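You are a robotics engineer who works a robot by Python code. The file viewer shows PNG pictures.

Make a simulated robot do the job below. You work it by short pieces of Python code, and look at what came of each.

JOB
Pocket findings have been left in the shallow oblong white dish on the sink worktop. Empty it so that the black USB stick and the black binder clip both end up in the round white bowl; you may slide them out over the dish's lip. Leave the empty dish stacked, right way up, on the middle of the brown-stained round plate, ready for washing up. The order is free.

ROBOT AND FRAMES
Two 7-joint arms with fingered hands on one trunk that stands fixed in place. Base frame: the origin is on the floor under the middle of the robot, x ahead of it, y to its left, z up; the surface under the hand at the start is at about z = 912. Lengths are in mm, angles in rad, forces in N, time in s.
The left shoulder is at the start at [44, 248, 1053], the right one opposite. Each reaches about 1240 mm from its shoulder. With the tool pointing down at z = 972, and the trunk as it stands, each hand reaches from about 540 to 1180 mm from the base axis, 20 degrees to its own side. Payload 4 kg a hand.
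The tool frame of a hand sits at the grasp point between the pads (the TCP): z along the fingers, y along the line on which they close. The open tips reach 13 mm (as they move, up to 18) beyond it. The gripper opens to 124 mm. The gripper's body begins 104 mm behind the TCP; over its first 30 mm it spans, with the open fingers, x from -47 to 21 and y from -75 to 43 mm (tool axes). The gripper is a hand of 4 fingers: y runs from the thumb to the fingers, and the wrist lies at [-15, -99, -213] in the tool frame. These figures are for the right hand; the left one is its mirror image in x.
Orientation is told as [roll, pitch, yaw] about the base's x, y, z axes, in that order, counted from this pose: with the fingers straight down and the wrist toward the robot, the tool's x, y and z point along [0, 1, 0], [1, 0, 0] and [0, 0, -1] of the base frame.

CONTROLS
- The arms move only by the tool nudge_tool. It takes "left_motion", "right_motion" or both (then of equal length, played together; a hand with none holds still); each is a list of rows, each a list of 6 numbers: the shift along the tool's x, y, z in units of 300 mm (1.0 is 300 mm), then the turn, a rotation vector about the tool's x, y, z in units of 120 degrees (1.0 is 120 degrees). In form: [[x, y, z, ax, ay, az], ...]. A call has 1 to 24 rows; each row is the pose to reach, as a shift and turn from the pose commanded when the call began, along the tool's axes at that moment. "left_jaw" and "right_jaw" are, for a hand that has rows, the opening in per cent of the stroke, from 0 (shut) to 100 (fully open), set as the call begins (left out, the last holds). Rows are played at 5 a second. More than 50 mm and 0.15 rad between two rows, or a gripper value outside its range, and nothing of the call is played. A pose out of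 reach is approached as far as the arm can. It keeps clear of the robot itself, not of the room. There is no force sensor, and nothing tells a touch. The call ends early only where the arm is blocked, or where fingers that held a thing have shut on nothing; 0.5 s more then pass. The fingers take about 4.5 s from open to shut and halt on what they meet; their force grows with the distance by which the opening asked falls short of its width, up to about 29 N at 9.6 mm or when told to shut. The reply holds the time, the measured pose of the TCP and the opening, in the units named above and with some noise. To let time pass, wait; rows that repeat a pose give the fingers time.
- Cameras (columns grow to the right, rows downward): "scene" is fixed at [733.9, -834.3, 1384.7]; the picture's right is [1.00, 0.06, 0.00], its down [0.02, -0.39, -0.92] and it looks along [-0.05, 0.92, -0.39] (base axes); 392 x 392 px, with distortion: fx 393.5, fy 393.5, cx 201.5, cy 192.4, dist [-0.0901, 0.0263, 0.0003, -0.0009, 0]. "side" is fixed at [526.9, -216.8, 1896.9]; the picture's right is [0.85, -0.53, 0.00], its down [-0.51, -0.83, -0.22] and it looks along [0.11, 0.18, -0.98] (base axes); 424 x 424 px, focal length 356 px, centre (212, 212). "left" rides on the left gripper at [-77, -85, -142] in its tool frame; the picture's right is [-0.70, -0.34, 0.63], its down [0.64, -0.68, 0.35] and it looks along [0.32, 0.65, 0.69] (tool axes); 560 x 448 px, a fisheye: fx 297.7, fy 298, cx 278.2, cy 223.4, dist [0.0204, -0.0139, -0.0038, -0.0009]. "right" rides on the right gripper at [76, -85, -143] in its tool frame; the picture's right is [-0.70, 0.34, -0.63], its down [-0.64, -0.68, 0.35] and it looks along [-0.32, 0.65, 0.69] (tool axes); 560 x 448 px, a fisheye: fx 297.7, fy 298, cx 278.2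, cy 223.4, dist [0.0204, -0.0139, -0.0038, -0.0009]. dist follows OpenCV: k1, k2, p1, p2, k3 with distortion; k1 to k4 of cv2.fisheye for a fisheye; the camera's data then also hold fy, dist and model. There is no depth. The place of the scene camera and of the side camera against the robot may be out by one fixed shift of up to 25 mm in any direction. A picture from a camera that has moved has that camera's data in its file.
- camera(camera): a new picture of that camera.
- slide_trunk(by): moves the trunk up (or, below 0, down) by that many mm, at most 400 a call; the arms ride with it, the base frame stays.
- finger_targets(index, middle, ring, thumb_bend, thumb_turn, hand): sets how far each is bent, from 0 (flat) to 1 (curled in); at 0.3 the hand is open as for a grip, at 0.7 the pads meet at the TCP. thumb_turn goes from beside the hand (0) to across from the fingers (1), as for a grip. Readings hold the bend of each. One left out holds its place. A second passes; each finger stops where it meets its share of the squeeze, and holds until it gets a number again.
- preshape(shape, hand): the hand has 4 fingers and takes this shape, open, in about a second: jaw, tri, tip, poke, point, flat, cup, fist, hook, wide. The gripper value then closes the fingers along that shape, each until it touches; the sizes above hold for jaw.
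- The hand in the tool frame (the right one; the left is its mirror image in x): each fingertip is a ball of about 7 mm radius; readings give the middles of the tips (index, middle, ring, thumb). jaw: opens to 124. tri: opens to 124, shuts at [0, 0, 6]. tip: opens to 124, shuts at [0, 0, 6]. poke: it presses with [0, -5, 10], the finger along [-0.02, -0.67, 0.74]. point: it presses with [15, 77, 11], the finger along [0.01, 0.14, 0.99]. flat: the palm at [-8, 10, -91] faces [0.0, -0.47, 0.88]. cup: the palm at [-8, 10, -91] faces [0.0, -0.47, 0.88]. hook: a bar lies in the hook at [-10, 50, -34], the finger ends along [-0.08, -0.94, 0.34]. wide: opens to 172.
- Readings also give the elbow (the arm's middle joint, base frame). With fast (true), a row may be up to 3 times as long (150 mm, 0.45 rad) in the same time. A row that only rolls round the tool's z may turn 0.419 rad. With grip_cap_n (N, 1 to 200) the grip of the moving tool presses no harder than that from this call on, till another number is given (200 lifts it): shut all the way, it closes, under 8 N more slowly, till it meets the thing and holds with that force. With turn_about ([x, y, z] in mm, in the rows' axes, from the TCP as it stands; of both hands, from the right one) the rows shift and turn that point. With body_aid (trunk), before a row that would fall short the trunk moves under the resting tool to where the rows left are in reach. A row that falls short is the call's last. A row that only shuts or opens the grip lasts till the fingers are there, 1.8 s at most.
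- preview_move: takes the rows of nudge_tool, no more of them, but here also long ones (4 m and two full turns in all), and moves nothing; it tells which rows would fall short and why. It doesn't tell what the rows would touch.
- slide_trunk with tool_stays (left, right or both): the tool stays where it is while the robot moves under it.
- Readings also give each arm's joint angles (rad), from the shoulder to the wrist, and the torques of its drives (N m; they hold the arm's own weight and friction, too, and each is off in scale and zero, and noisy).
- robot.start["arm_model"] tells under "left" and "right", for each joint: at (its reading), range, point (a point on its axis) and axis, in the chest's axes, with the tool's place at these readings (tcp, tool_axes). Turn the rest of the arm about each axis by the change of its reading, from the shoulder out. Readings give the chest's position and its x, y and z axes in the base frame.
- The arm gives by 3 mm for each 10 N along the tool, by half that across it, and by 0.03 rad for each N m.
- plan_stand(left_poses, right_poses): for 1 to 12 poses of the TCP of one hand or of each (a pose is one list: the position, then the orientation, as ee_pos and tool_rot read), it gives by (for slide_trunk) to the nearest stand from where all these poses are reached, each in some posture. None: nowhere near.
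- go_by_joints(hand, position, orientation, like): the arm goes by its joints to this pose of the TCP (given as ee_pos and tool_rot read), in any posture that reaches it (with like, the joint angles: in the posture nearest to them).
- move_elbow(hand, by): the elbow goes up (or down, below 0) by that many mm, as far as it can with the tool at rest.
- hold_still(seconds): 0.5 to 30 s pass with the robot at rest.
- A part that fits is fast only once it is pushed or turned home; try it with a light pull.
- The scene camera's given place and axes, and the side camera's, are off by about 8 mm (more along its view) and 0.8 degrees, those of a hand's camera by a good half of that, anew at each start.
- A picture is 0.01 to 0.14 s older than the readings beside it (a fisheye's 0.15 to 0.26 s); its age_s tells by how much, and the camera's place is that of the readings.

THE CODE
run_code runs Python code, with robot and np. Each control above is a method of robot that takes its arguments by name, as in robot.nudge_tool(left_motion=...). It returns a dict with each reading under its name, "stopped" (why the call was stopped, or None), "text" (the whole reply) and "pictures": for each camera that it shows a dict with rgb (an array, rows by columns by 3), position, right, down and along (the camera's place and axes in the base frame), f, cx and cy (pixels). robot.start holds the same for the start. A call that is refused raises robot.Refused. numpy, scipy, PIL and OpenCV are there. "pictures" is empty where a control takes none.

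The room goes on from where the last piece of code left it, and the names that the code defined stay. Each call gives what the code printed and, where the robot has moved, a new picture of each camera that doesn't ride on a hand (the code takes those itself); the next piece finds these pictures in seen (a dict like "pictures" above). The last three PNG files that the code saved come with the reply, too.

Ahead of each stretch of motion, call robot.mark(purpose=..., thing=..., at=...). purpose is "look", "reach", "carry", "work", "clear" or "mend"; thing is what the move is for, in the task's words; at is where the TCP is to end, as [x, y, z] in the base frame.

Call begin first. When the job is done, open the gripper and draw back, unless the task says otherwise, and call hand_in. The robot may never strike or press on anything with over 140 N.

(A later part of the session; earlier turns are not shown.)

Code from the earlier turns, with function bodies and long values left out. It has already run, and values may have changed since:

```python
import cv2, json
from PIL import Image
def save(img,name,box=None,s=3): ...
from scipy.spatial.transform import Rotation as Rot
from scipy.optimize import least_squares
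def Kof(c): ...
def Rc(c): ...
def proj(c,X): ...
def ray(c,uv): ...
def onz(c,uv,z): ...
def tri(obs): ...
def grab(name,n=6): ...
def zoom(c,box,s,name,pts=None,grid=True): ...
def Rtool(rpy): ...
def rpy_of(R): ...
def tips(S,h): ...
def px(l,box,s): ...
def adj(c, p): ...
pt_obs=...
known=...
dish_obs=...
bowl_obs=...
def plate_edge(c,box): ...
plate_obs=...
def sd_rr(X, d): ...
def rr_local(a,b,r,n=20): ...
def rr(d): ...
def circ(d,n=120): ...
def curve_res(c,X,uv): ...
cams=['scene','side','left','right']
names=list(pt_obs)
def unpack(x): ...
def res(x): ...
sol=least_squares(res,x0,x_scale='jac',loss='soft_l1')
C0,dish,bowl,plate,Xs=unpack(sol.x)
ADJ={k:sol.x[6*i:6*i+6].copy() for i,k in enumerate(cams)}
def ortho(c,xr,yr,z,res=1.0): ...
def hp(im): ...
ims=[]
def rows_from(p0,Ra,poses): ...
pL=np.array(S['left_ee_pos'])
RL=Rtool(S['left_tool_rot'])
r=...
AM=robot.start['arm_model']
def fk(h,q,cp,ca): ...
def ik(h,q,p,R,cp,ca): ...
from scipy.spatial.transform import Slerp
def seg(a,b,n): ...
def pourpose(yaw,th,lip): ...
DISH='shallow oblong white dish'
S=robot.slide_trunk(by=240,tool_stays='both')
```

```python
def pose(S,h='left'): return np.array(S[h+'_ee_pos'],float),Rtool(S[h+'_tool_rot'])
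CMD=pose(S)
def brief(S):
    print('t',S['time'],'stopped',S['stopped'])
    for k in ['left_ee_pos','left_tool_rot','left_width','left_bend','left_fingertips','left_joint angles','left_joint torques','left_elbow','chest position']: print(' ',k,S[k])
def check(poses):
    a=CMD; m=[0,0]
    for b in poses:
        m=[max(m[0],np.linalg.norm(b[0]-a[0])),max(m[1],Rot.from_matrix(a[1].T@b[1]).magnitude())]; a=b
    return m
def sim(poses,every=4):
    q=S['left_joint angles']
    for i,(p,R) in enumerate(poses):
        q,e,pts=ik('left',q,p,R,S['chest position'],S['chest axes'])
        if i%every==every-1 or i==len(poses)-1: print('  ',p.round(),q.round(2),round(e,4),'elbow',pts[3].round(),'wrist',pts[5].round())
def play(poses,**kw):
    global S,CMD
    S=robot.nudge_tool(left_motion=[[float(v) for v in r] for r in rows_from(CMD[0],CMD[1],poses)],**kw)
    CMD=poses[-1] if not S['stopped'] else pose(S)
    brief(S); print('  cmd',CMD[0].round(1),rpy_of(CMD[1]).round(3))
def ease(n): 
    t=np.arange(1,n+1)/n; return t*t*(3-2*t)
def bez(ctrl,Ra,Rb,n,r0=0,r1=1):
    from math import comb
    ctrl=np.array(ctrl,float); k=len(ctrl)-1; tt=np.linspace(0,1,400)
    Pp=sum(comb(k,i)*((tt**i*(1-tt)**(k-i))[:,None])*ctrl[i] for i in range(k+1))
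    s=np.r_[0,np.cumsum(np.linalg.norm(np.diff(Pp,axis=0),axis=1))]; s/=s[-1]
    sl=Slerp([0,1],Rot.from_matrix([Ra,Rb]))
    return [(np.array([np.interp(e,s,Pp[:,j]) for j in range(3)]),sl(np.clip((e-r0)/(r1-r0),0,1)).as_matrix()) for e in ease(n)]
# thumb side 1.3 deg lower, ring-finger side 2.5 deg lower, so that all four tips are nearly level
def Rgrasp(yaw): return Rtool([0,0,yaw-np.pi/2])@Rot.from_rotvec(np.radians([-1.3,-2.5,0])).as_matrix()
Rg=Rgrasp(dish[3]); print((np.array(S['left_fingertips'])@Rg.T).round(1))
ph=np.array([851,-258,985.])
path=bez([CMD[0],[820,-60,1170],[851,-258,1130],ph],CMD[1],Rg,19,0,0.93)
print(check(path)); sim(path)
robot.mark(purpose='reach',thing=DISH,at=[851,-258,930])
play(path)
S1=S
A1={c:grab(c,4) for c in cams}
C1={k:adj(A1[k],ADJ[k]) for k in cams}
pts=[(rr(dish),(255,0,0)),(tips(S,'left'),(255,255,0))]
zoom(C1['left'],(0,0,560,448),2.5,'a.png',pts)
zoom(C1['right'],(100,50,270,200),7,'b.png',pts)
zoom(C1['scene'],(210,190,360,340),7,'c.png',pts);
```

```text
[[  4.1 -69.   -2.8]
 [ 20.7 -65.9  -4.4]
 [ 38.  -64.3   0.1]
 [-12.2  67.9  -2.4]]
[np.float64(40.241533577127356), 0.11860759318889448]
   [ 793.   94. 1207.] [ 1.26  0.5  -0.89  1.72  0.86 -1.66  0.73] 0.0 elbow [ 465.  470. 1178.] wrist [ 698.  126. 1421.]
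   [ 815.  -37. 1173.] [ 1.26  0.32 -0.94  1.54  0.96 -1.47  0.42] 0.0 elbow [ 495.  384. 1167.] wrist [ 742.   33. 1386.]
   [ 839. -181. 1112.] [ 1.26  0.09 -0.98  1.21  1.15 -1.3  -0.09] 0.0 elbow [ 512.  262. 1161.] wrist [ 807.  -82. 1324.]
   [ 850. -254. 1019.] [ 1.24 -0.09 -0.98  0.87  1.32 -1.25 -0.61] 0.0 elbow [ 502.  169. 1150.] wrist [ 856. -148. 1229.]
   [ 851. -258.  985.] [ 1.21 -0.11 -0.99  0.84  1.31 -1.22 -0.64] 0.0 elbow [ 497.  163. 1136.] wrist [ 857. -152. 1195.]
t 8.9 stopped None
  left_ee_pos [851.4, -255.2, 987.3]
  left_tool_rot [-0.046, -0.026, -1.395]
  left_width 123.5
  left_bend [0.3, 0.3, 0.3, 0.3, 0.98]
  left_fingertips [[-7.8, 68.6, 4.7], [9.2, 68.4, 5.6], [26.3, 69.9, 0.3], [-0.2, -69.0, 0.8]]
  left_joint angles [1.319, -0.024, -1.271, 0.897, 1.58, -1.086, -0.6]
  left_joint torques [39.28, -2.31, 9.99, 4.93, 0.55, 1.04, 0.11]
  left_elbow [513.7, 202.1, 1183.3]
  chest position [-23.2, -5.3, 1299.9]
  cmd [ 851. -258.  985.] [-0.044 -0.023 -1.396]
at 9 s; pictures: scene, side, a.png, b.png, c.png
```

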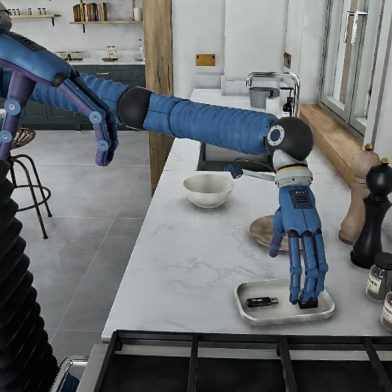

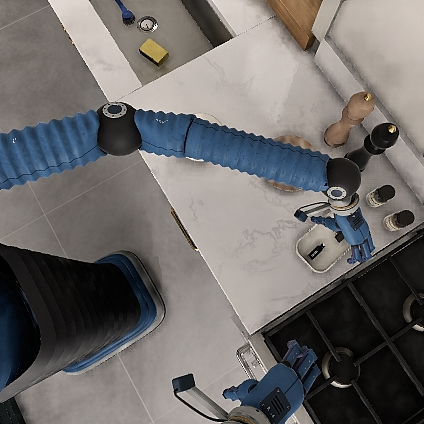

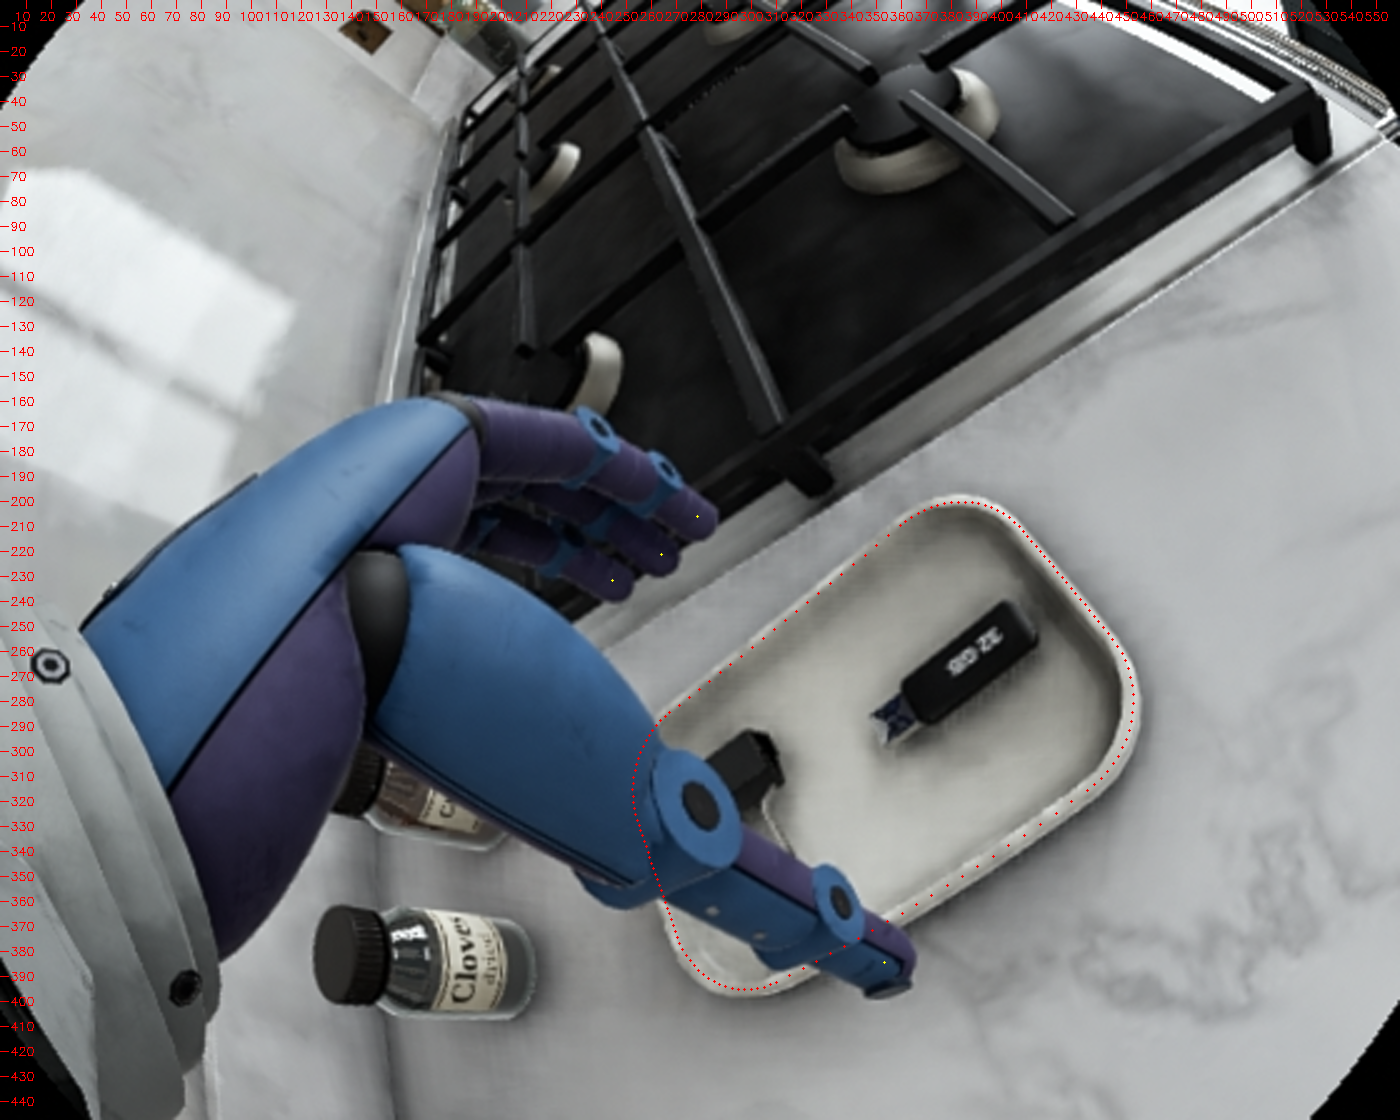

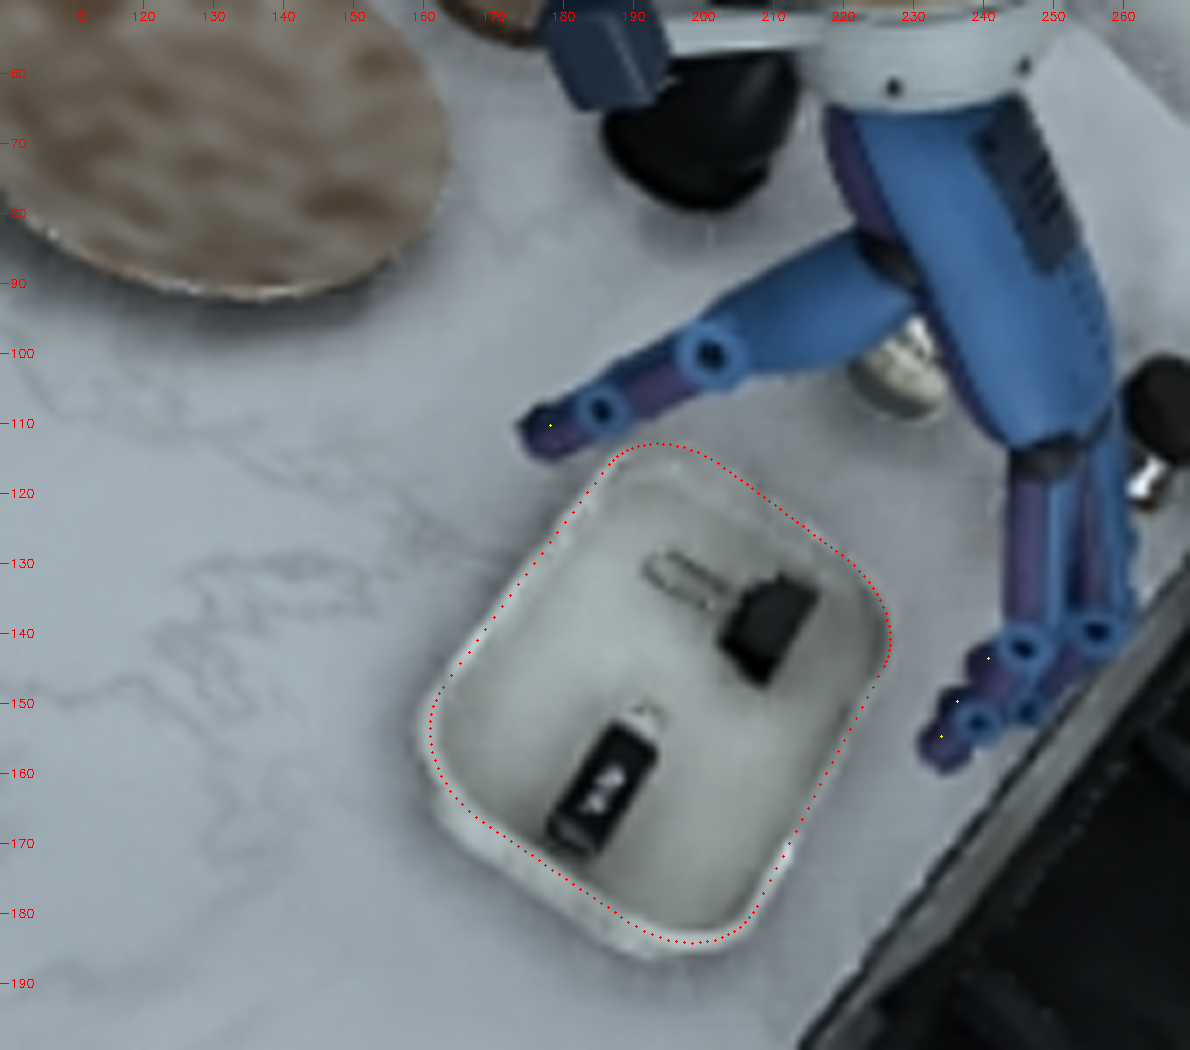

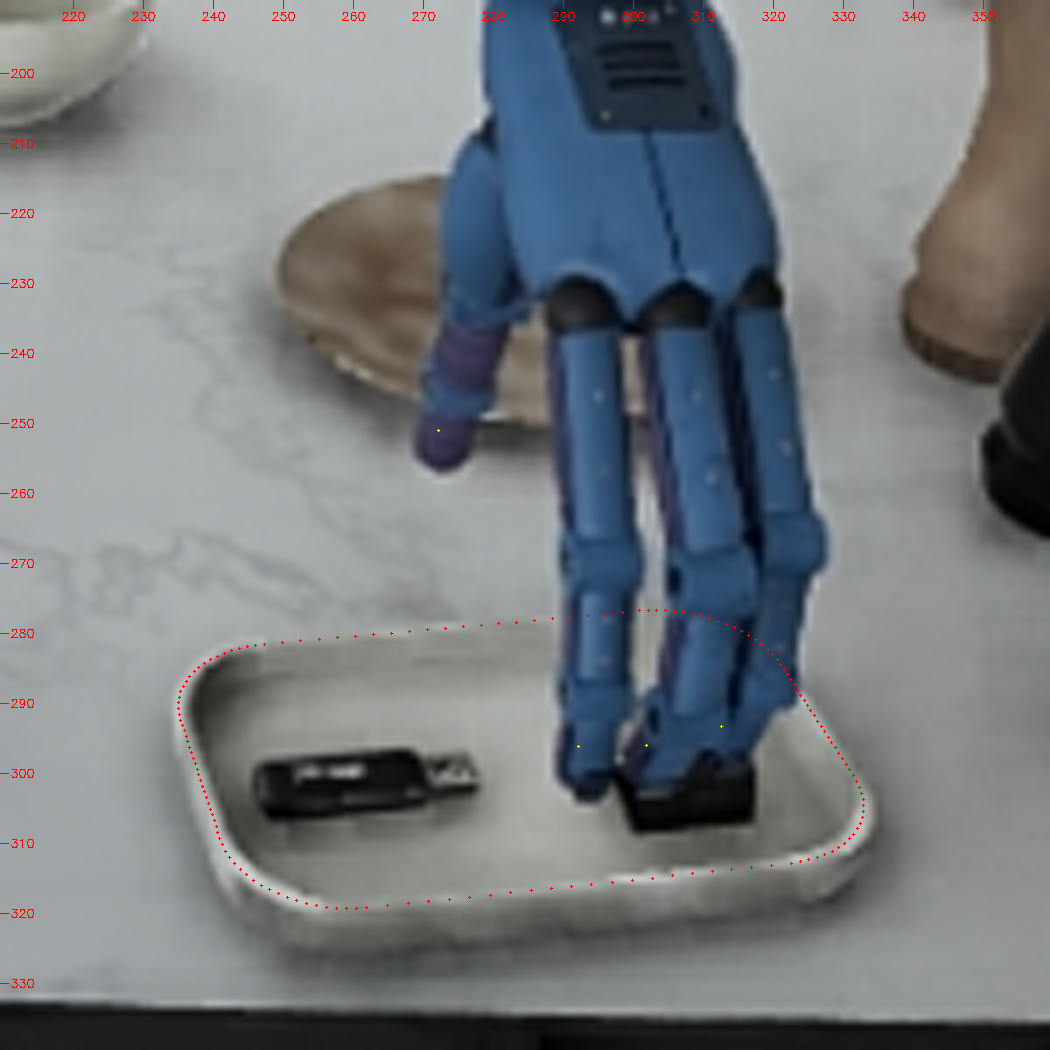

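```python
# camera-in-tool transform from the start data
c=robot.start['pictures']['left']; p_,R_=pose(robot.start)
CT_p=R_.T@(c['position']-p_); CT_R=Rc(c)@R_
def tcp_from_cam(c):
    R=Rc(c).T@CT_R; return c['position']-R@CT_p,R
p,R=tcp_from_cam(A1['left']); print(p,rpy_of(R),CT_p)
for z in range(911,922,1):
    o={k:hp(ortho(C0[k],(700,800),(-190,-130),z,1.0)) for k in ['scene','side','right']}
    l=hp(ortho(C1['left'],(700,800),(-190,-130),z,1.0))
    print(z,[(o[a]*l).mean().round(3) for a in o])
zoom(C1['left'],(250,185,470,405),6,'a.png');
```

```text
[ 853.673 -256.542  987.15 ] [-0.045 -0.024 -1.394] [ -77.514  -86.56  -141.027]
911 [np.float32(0.0), np.float32(0.173), np.float32(0.038)]
912 [np.float32(0.028), np.float32(0.187), np.float32(0.079)]
913 [np.float32(0.071), np.float32(0.201), np.float32(0.123)]
914 [np.float32(0.127), np.float32(0.211), np.float32(0.167)]
915 [np.float32(0.183), np.float32(0.219), np.float32(0.203)]
916 [np.float32(0.223), np.float32(0.224), np.float32(0.228)]
917 [np.float32(0.232), np.float32(0.227), np.float32(0.237)]
918 [np.float32(0.208), np.float32(0.227), np.float32(0.227)]
919 [np.float32(0.16), np.float32(0.223), np.float32(0.201)]
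920 [np.float32(0.101), np.float32(0.216), np.float32(0.161)]
921 [np.float32(0.047), np.float32(0.208), np.float32(0.116)]
at 9 s; pictures: a.png
```

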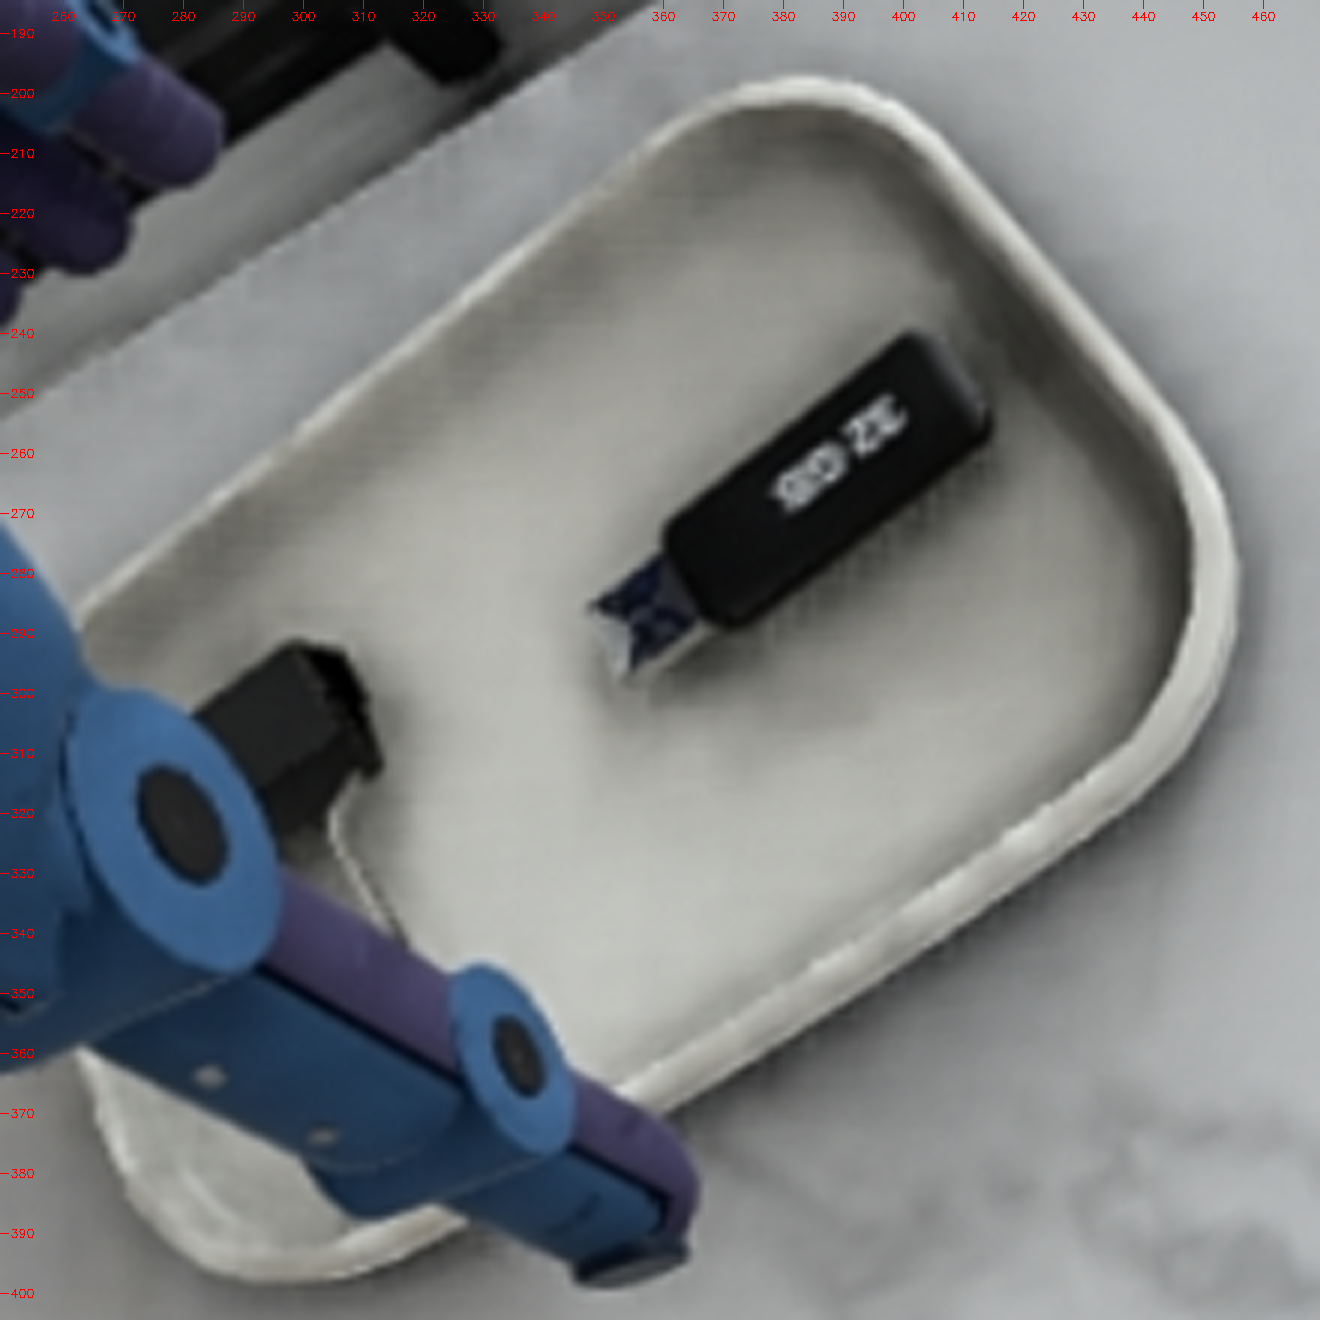

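```python
def match_patch(ref,others,x,y,z=917,h=22):
    def hp2(im):
        g=im.astype(np.float32).mean(2); return cv2.GaussianBlur(g,(0,0),3)-cv2.GaussianBlur(g,(0,0),14)
    t=hp2(ortho(ref,(x-h-10,x+h+10),(y-h-10,y+h+10),z,.5))[20:-20,20:-20]; out={}
    for k,c in others.items():
        uv=proj(c,[[x-h,y-h,z],[x+h,y-h,z],[x-h,y+h,z],[x+h,y+h,z]])
        if (uv<2).any() or (uv[:,0]>c['rgb'].shape[1]-3).any() or (uv[:,1]>c['rgb'].shape[0]-3).any(): continue
        im=hp2(ortho(c,(x-h-10,x+h+10),(y-h-10,y+h+10),z,.5))
        m=cv2.matchTemplate(im,t,cv2.TM_CCOEFF_NORMED); _,v,_,loc=cv2.minMaxLoc(m)
        dx,dy=(loc[0]-20)*.5,-(loc[1]-20)*.5
        print((x,y),k,round(v,2),dx,dy)
        if v>0.7: out[k]=tuple(proj(c,[x+dx,y+dy,z])[0])
    return out
def ortho(c,xr,yr,z,res=1.0):
    xs=np.arange(xr[0],xr[1],res); ys=np.arange(yr[1],yr[0],-res); XX,YY=np.meshgrid(xs,ys)
    uv=proj(c,np.c_[XX.ravel(),YY.ravel(),np.full(XX.size,z)]).astype(np.float32)
    return cv2.remap(c['rgb'],uv[:,0].reshape(XX.shape),uv[:,1].reshape(XX.shape),cv2.INTER_CUBIC,borderMode=cv2.BORDER_REPLICATE)
oth={'scene':C0['scene'],'side':C0['side'],'right':C0['right'],'left':C0['left'],'left1':C1['left']}
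tab=[]
for x,y in [(770,-160),(735,-175),(700,-155),(800,-100),(790,-50)]:
    o=match_patch(C0['right'],oth,x,y); tab.append(((x,y),o))
dish_obs['left1']=px([(100,603),(300,437),(500,272),(650,157),(730,105),(810,90),(890,110),(960,180),(1060,300),(1150,410),(1203,500),(1212,590),(1190,690),(1130,762),(1000,850),(850,950),(700,1052),(420,1228),(300,1262),(200,1245),(130,1180),(95,1090)],(250,185),6)
pt_obs['usb']['left1']=tuple(px([(838,455)],(250,185),6)[0])
pt_obs['j1']['left1']=(337/2.5-.5,954/2.5-.5)
TL1=tips(S1,'left')
known1=[('right',TL1[3],(177.4,111.6),1),('right',TL1[0],(234.2,156.1),.7),('right',TL1[2],(240.9,144.9),1),('scene',TL1[3],(272.8,252.8),.7),('scene',TL1[0],(293.1,298.7),1.2)]
x1=np.r_[sol.x,np.zeros(3),0,917,np.concatenate([t[0] for t in tab])]
n0=len(sol.x)
def res1(x):
    C,d,b,p,X=unpack(x[:n0]); dh=x[n0:n0+3]; vz=np.array([0,0,-x[n0+3]]); tz=x[n0+4]; T=x[n0+5:].reshape(-1,2)
    c=dict(A1['left']); c['position']=c['position']+dh; C['left1']=adj(c,x[12:18])
    r=list(dh/1.2)+[x[n0+3]/1.5]
    for i,k in enumerate(cams):
        st,sr=(12,0.009) if i<2 else (3.5,0.005)
        r+=list(x[6*i:6*i+3]/st)+list(x[6*i+3:6*i+6]/sr)
    for n,Xi in zip(names,X):
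        for k,uv in pt_obs[n].items(): r+=list((proj(C[k],Xi)[0]-uv)/0.7)
    for k,Xi,uv,s in known: r+=list((proj(C[k],Xi+vz)[0]-uv)/s)
    for k,Xi,uv,s in known1: r+=list((proj(C[k],Xi+vz+dh)[0]-uv)/s)
    for (xy,o),t in zip(tab,T):
        for k,uv in o.items(): r+=list((proj(C[k],[t[0],t[1],tz])[0]-uv)/0.5)
    for k in dish_obs: r+=list(curve_res(C[k],rr(d),dish_obs[k])/0.7)
    for k in bowl_obs: r+=list(curve_res(C[k],circ(b),bowl_obs[k])/0.7)
    for k in plate_obs: r+=list(curve_res(C[k],circ(p),plate_obs[k])/0.7)
    return np.array(r)
sol1=least_squares(res1,x1,x_scale='jac',loss='soft_l1')
C0,dish,bowl,plate,Xs=unpack(sol1.x[:n0])
print(sol1.cost,len(sol1.fun)); print(sol1.x[:24].reshape(4,6)); print('dish',dish,'bowl',bowl,'plate',plate,'dh,vz,tz',sol1.x[n0:n0+5])
print(dict(zip(names,Xs.round(1))))
print(np.sqrt(np.diag(np.linalg.inv(sol1.jac.T@sol1.jac)))[n0:n0+5])
ADJ={k:sol1.x[6*i:6*i+6].copy() for i,k in enumerate(cams)}
```

```text
(770, -160) scene 0.98 0.0 -0.5
(770, -160) side 0.97 0.0 -0.5
(770, -160) right 1.0 0.0 0.0
(770, -160) left1 0.99 0.0 -0.5
(735, -175) scene 0.98 0.0 -0.5
(735, -175) side 0.97 0.5 -0.5
(735, -175) right 1.0 0.0 0.0
(700, -155) scene 0.97 -0.5 -1.0
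(700, -155) side 0.98 0.5 -1.0
(700, -155) right 1.0 0.0 0.0
(800, -100) scene 0.95 -0.5 0.0
(800, -100) side 0.95 -0.5 -0.5
(800, -100) right 1.0 0.0 0.0
(800, -100) left 0.97 0.0 -1.5
(790, -50) scene 0.6 -1.0 1.5
(790, -50) side 0.44 -1.0 -5.5
(790, -50) right 1.0 0.0 0.0
(790, -50) left 0.56 -1.5 0.5
41.36841217672469 328
[[ -2.721  -4.353  -4.532  -0.009   0.011   0.005]
 [-12.329  -5.453  -0.431  -0.003  -0.003  -0.007]
 [ -5.761   3.023  -6.428   0.     -0.      0.003]
 [  3.303   0.092   2.499   0.001   0.002  -0.007]]
dish [ 854.059 -257.22   933.769    0.175   83.373   52.964   28.537] bowl [704.649 167.957 980.639  70.554] plate [891.787 -15.901 936.975  84.392] dh,vz,tz [ -0.335  -0.997  -0.313   0.942 919.597]
{'k1': array([1054.3,  -18.4, 1147.3]), 'k2': array([1054.1, -112. , 1147.5]), 'j1': array([1037.2, -228.4, 1003.3]), 'j2': array([1039.5, -308.2, 1002.1]), 'A': array([960.5, -31. , 935.6]), 'B': array([906.9, -71.1, 930.4]), 'C': array([894.4,  48.3, 930.9]), 'D': array([885. ,   1.4, 929.5]), 'usb': array([ 804.9, -266.1,  932. ])}
[0.963 0.984 0.988 1.735 2.27 ]
at 9 s; pictures: none, as the robot has not moved
```

```python
tgt=(CMD[0]+np.array([-0.8,-0.3,-55.5]),CMD[1])
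path=[(CMD[0]+(tgt[0]-CMD[0])*e,CMD[1]) for e in [0.12,0.36,0.62,0.82,0.94,1.0]]
robot.mark(purpose='reach',thing=DISH,at=[850,-256,931])
play(path)
S2=S
A2={c:grab(c,4) for c in cams}
C2={k:adj(A2[k],ADJ[k]) for k in cams}
pts=[(rr(dish),(255,0,0)),(tips(S,'left'),(255,255,0))]
print(tips(S,'left'))
zoom(C2['left'],(200,100,480,420),4,'a.png',pts)
zoom(C2['right'],(140,90,250,200),9,'b.png',pts)
zoom(C2['scene'],(225,245,345,345),9,'c.png',pts);
```

```text
t 10.4 stopped None
  left_ee_pos [849.4, -257.5, 932.3]
  left_tool_rot [-0.046, -0.026, -1.395]
  left_width 123.5
  left_bend [0.3, 0.3, 0.3, 0.3, 0.98]
  left_fingertips [[-7.8, 68.6, 4.7], [9.2, 68.4, 5.6], [26.3, 69.9, 0.3], [-0.2, -69.0, 0.8]]
  left_joint angles [1.347, -0.024, -1.471, 0.855, 1.763, -0.951, -0.658]
  left_joint torques [42.07, -0.37, 8.52, 3.63, 0.54, 0.78, 0.53]
  left_elbow [516.3, 198.7, 1190.8]
  chest position [-23.0, -6.4, 1301.6]
  cmd [ 850.2 -258.3  929.5] [-0.044 -0.023 -1.396]
[[ 853.529 -326.531  929.749]
 [ 870.181 -323.415  928.063]
 [ 887.481 -321.746  932.609]
 [ 837.107 -189.648  929.717]]
at 10 s; pictures: scene, side, a.png, b.png, c.png
```

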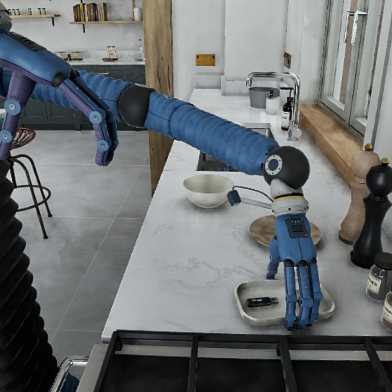

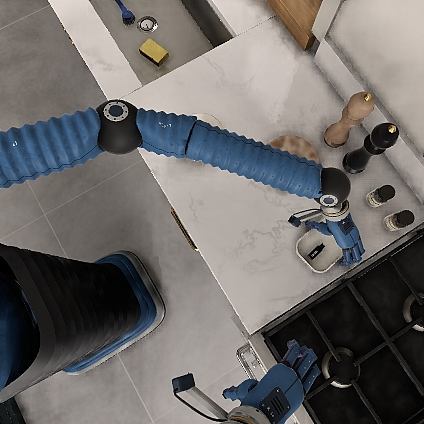

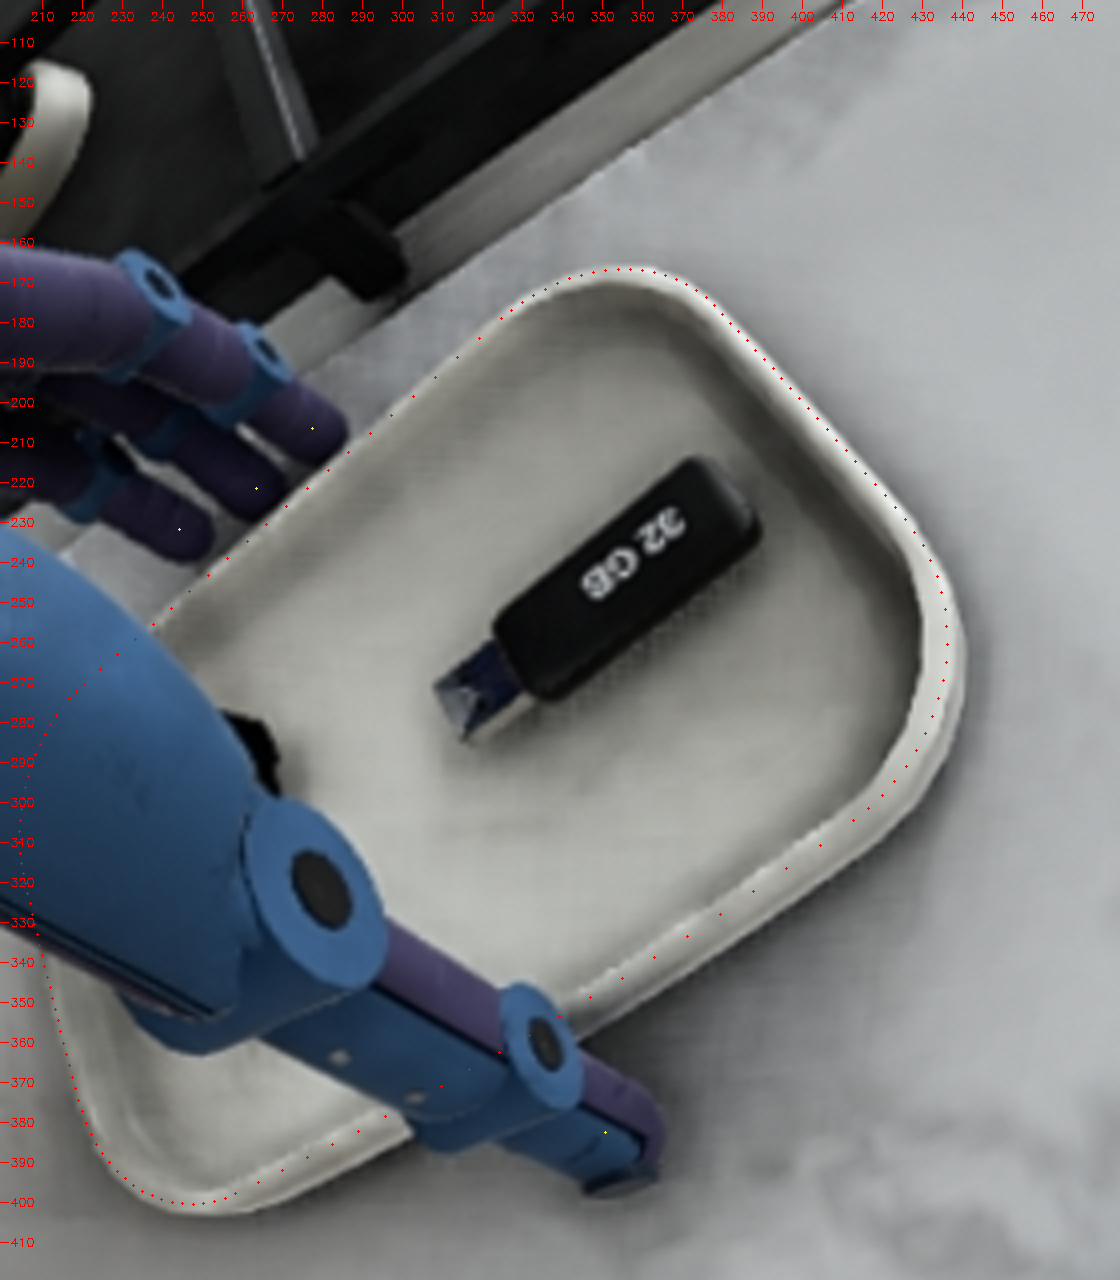

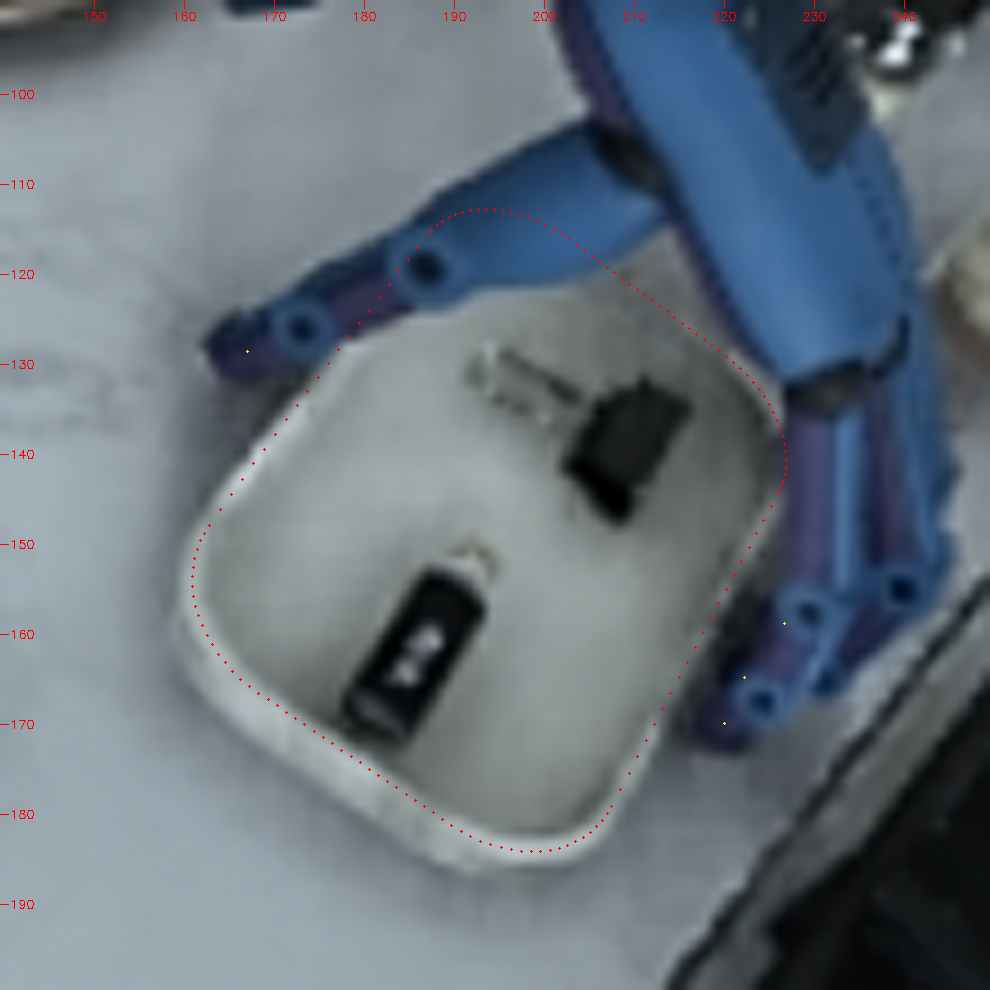

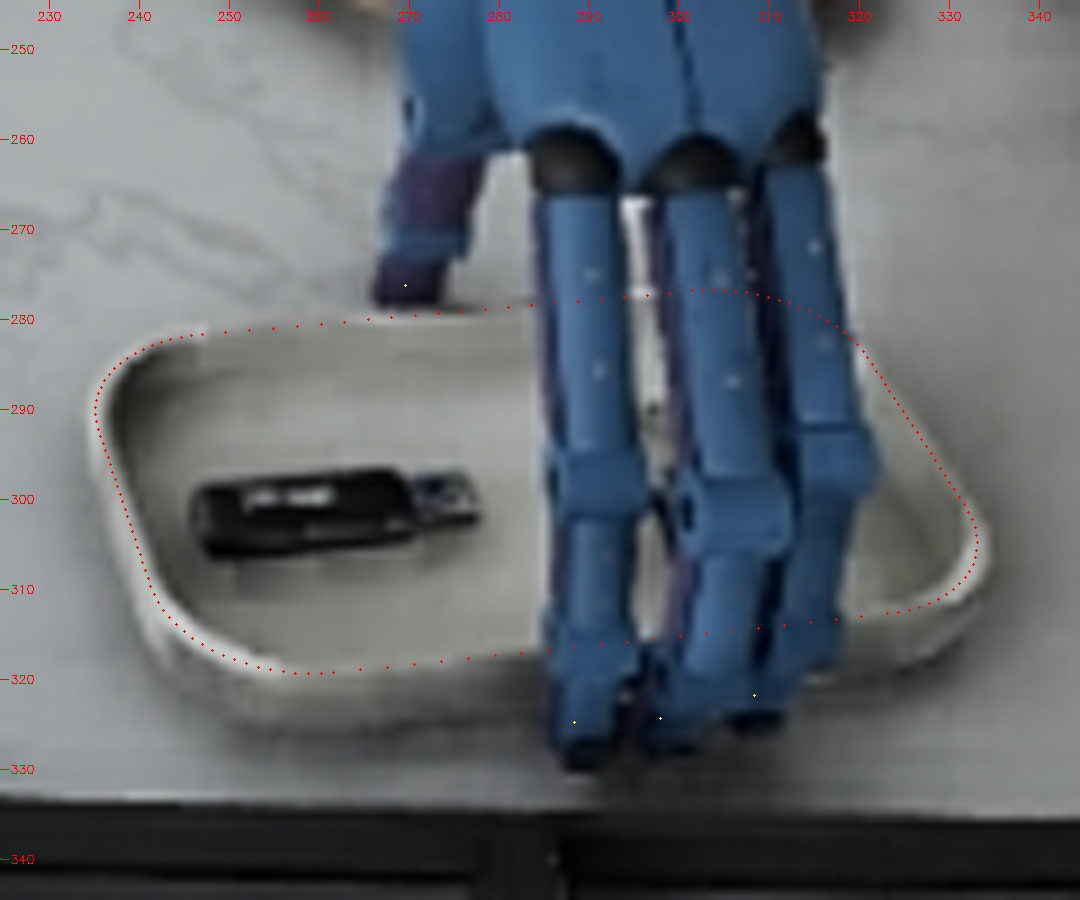

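```python
tgt=(CMD[0]+np.array([0,0,-2.0]),CMD[1])
robot.mark(purpose='reach',thing=DISH,at=[850,-257,930])
play([tgt]*6,left_jaw=72)
S3=S
A3={c:grab(c,4) for c in cams}
C3={k:adj(A3[k],ADJ[k]) for k in cams}
pts=[(rr(dish),(255,0,0)),(tips(S,'left'),(255,255,0))]
print(tips(S,'left')); print(S['text'][:200])
zoom(C3['left'],(200,100,480,420),4,'a.png',pts)
zoom(C3['right'],(140,90,250,200),9,'b.png',pts)
zoom(C3['scene'],(225,245,345,345),9,'c.png',pts);
```

```text
t 11.7 stopped None
  left_ee_pos [849.0, -257.0, 931.9]
  left_tool_rot [-0.047, -0.023, -1.394]
  left_width 105.7
  left_bend [0.36, 0.36, 0.36, 0.05, 0.98]
  left_fingertips [[-7.3, 59.8, 4.6], [8.7, 59.5, 4.9], [26.2, 61.4, 0.1], [0.5, -59.5, 3.7]]
  left_joint angles [1.346, -0.024, -1.473, 0.853, 1.761, -0.953, -0.656]
  left_joint torques [41.46, -3.23, 8.3, 2.3, 0.56, 1.11, -0.16]
  left_elbow [516.3, 198.7, 1190.8]
  chest position [-25.2, -4.5, 1301.1]
  cmd [ 850.2 -258.3  927.5] [-0.044 -0.023 -1.396]
[[ 852.141 -317.269  929.024]
 [ 867.812 -314.189  927.966]
 [ 885.56  -312.855  931.982]
 [ 838.874 -198.47   926.813]]
time: 11.7
left_ee_pos: [849.0, -257.0, 931.9]
left_tool_rot: [-0.047, -0.023, -1.394]
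left_width: 105.7
left_shape: jaw
left_bend: [0.36, 0.36, 0.36, 0.05, 0.98]
left_fingertips: [[-7.3, 59.8, 4.6],
at 12 s; pictures: scene, side, a.png, b.png, c.png
```

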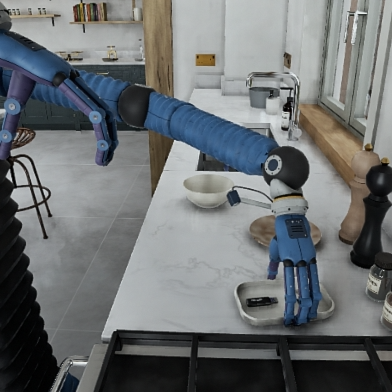

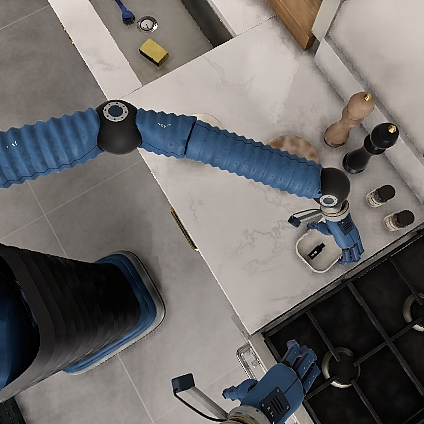

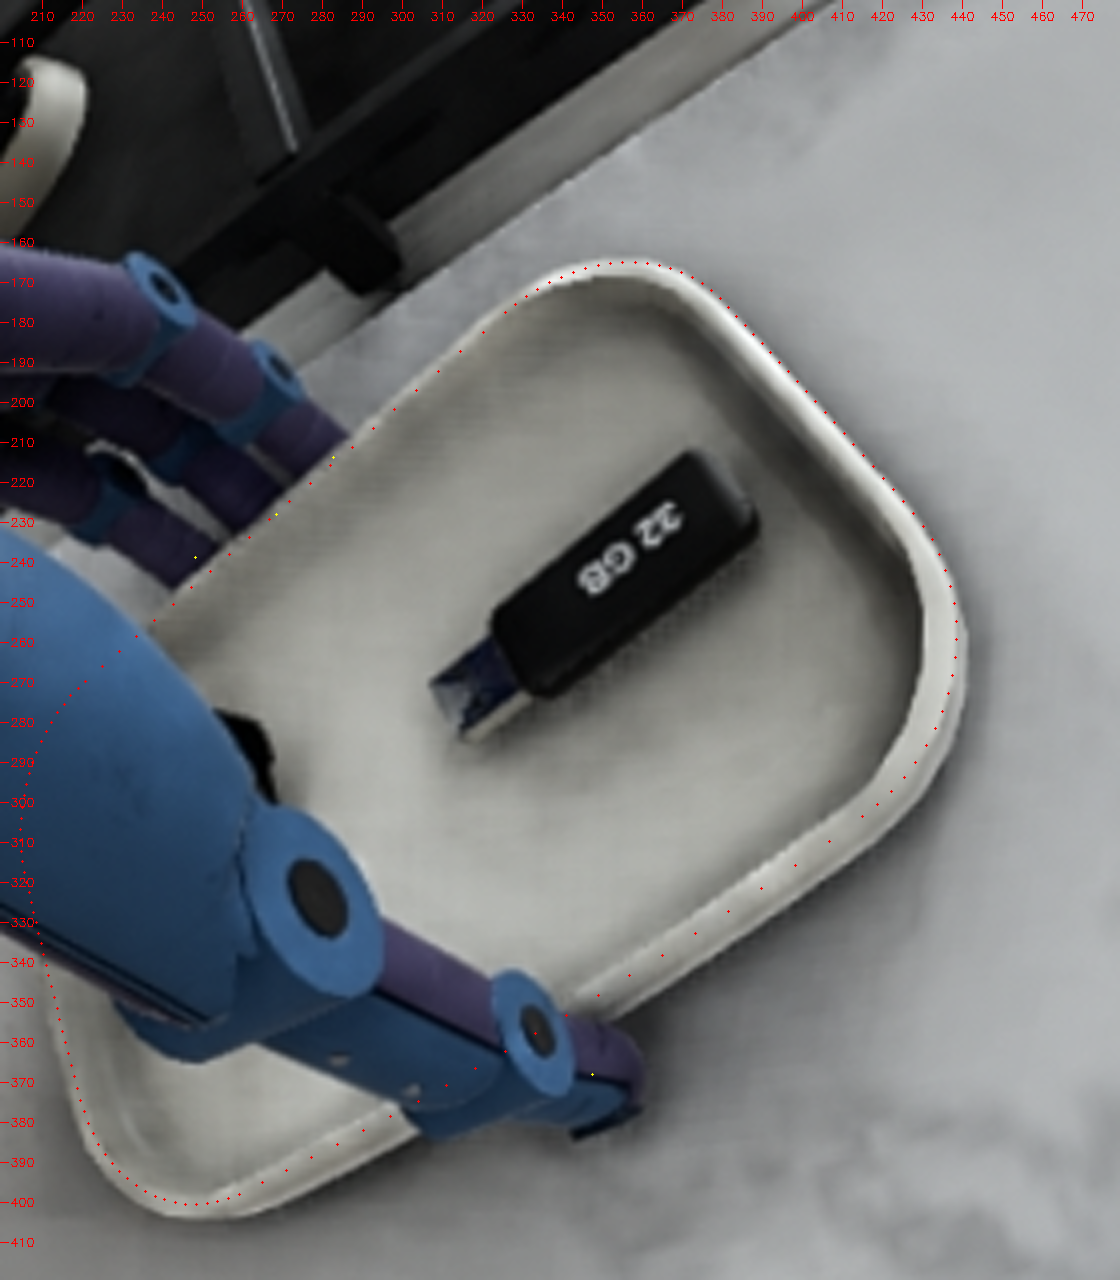

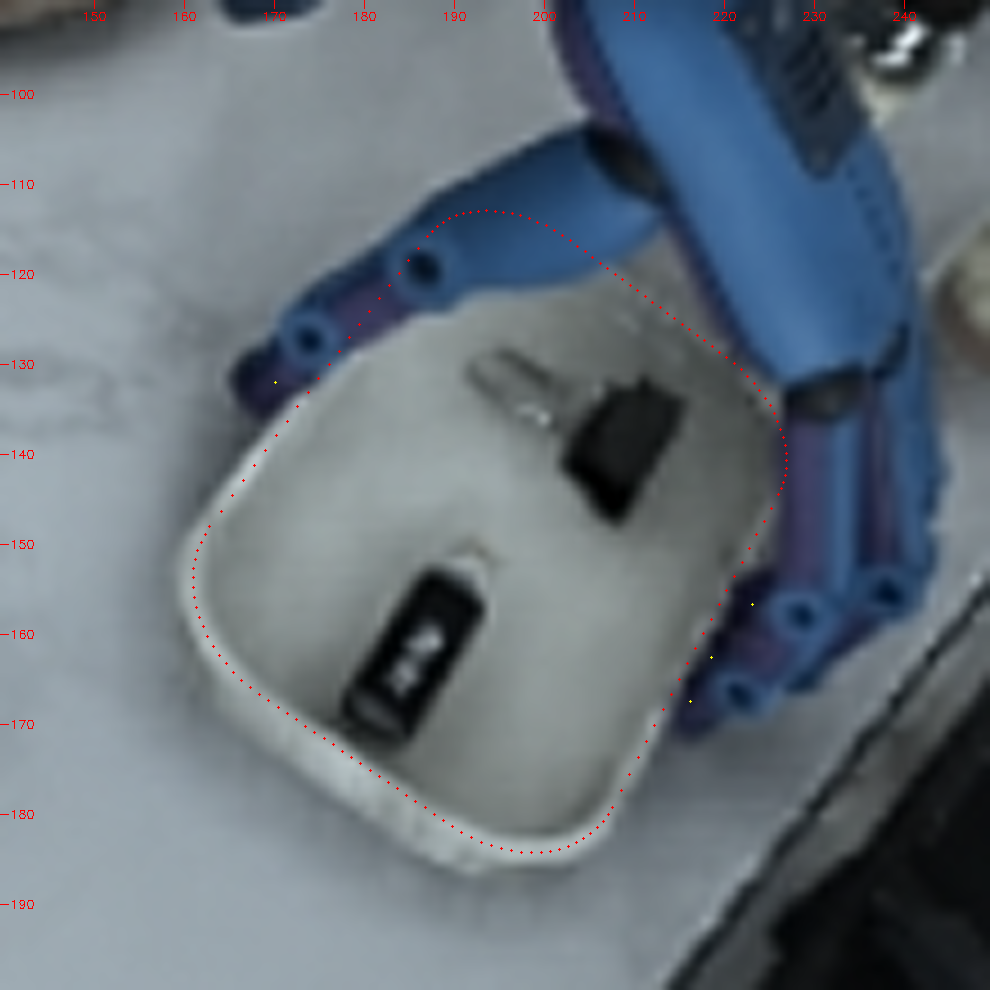

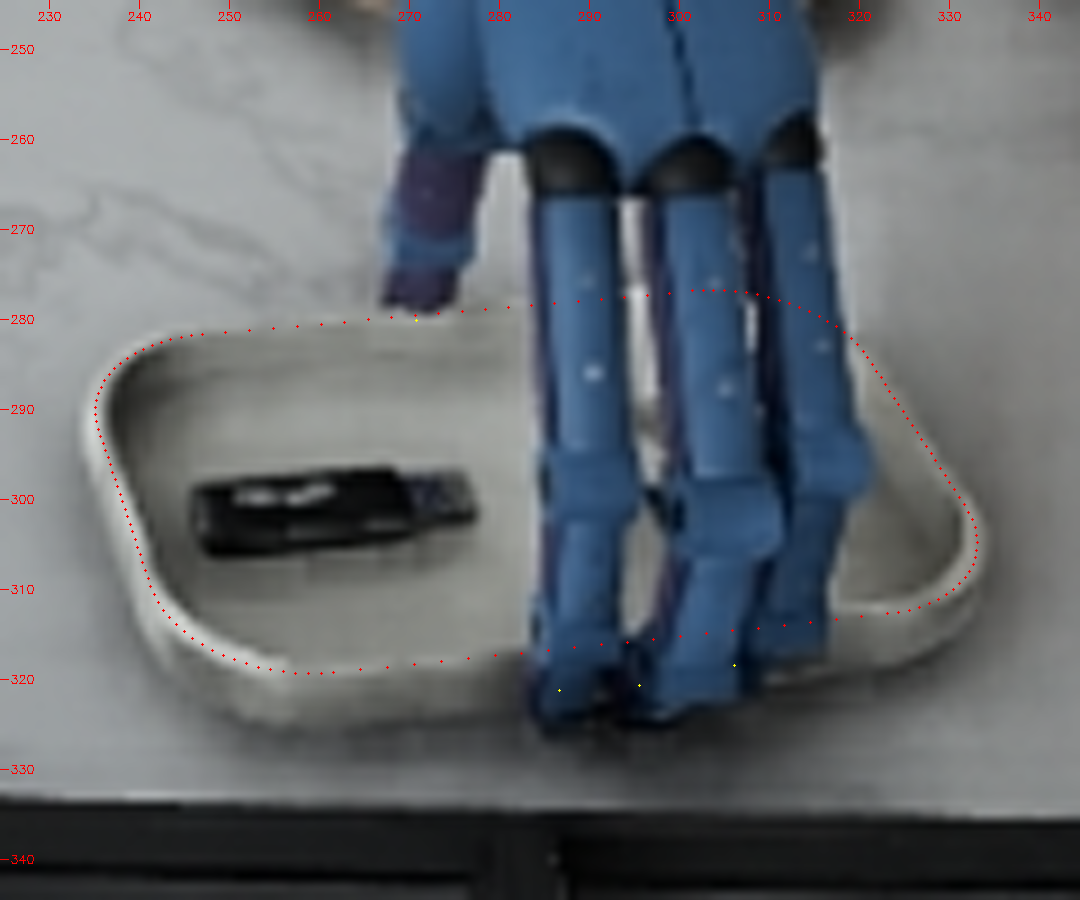

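```python
pg,Rgm=pose(S3); CMDg=CMD
robot.mark(purpose='carry',thing=DISH,at=[849,-257,962])
path=[(CMD[0]+np.array([0,0,dz]),CMD[1]) for dz in [3,10,20,28,32]]
play(path)
S4=S
A4={c:grab(c,4) for c in cams}
C4={k:adj(A4[k],ADJ[k]) for k in cams}
RIM_T=(rr(dish)-pg)@Rgm
def rim_now(): 
    p,R=pose(S); return p+RIM_T@R.T
pts=[(rim_now(),(255,0,0)),(tips(S,'left'),(255,255,0))]
zoom(C4['left'],(200,100,480,420),4,'a.png',pts)
zoom(C4['scene'],(225,235,355,345),8,'c.png',pts);
```

```text
t 13.0 stopped None
  left_ee_pos [849.5, -257.2, 962.1]
  left_tool_rot [-0.044, -0.025, -1.394]
  left_width 107.9
  left_bend [0.35, 0.35, 0.35, 0.17, 0.99]
  left_fingertips [[-7.9, 61.2, 5.5], [8.8, 62.3, 6.0], [25.7, 61.8, -0.4], [0.3, -57.7, 5.1]]
  left_joint angles [1.372, -0.017, -1.454, 0.876, 1.756, -0.979, -0.632]
  left_joint torques [42.76, -0.55, 9.55, 2.82, 1.01, 0.97, 0.2]
  left_elbow [521.2, 202.8, 1203.4]
  chest position [-23.5, -6.5, 1301.0]
  cmd [ 850.2 -258.3  959.5] [-0.044 -0.023 -1.396]
at 13 s; pictures: scene, side, a.png, c.png
```

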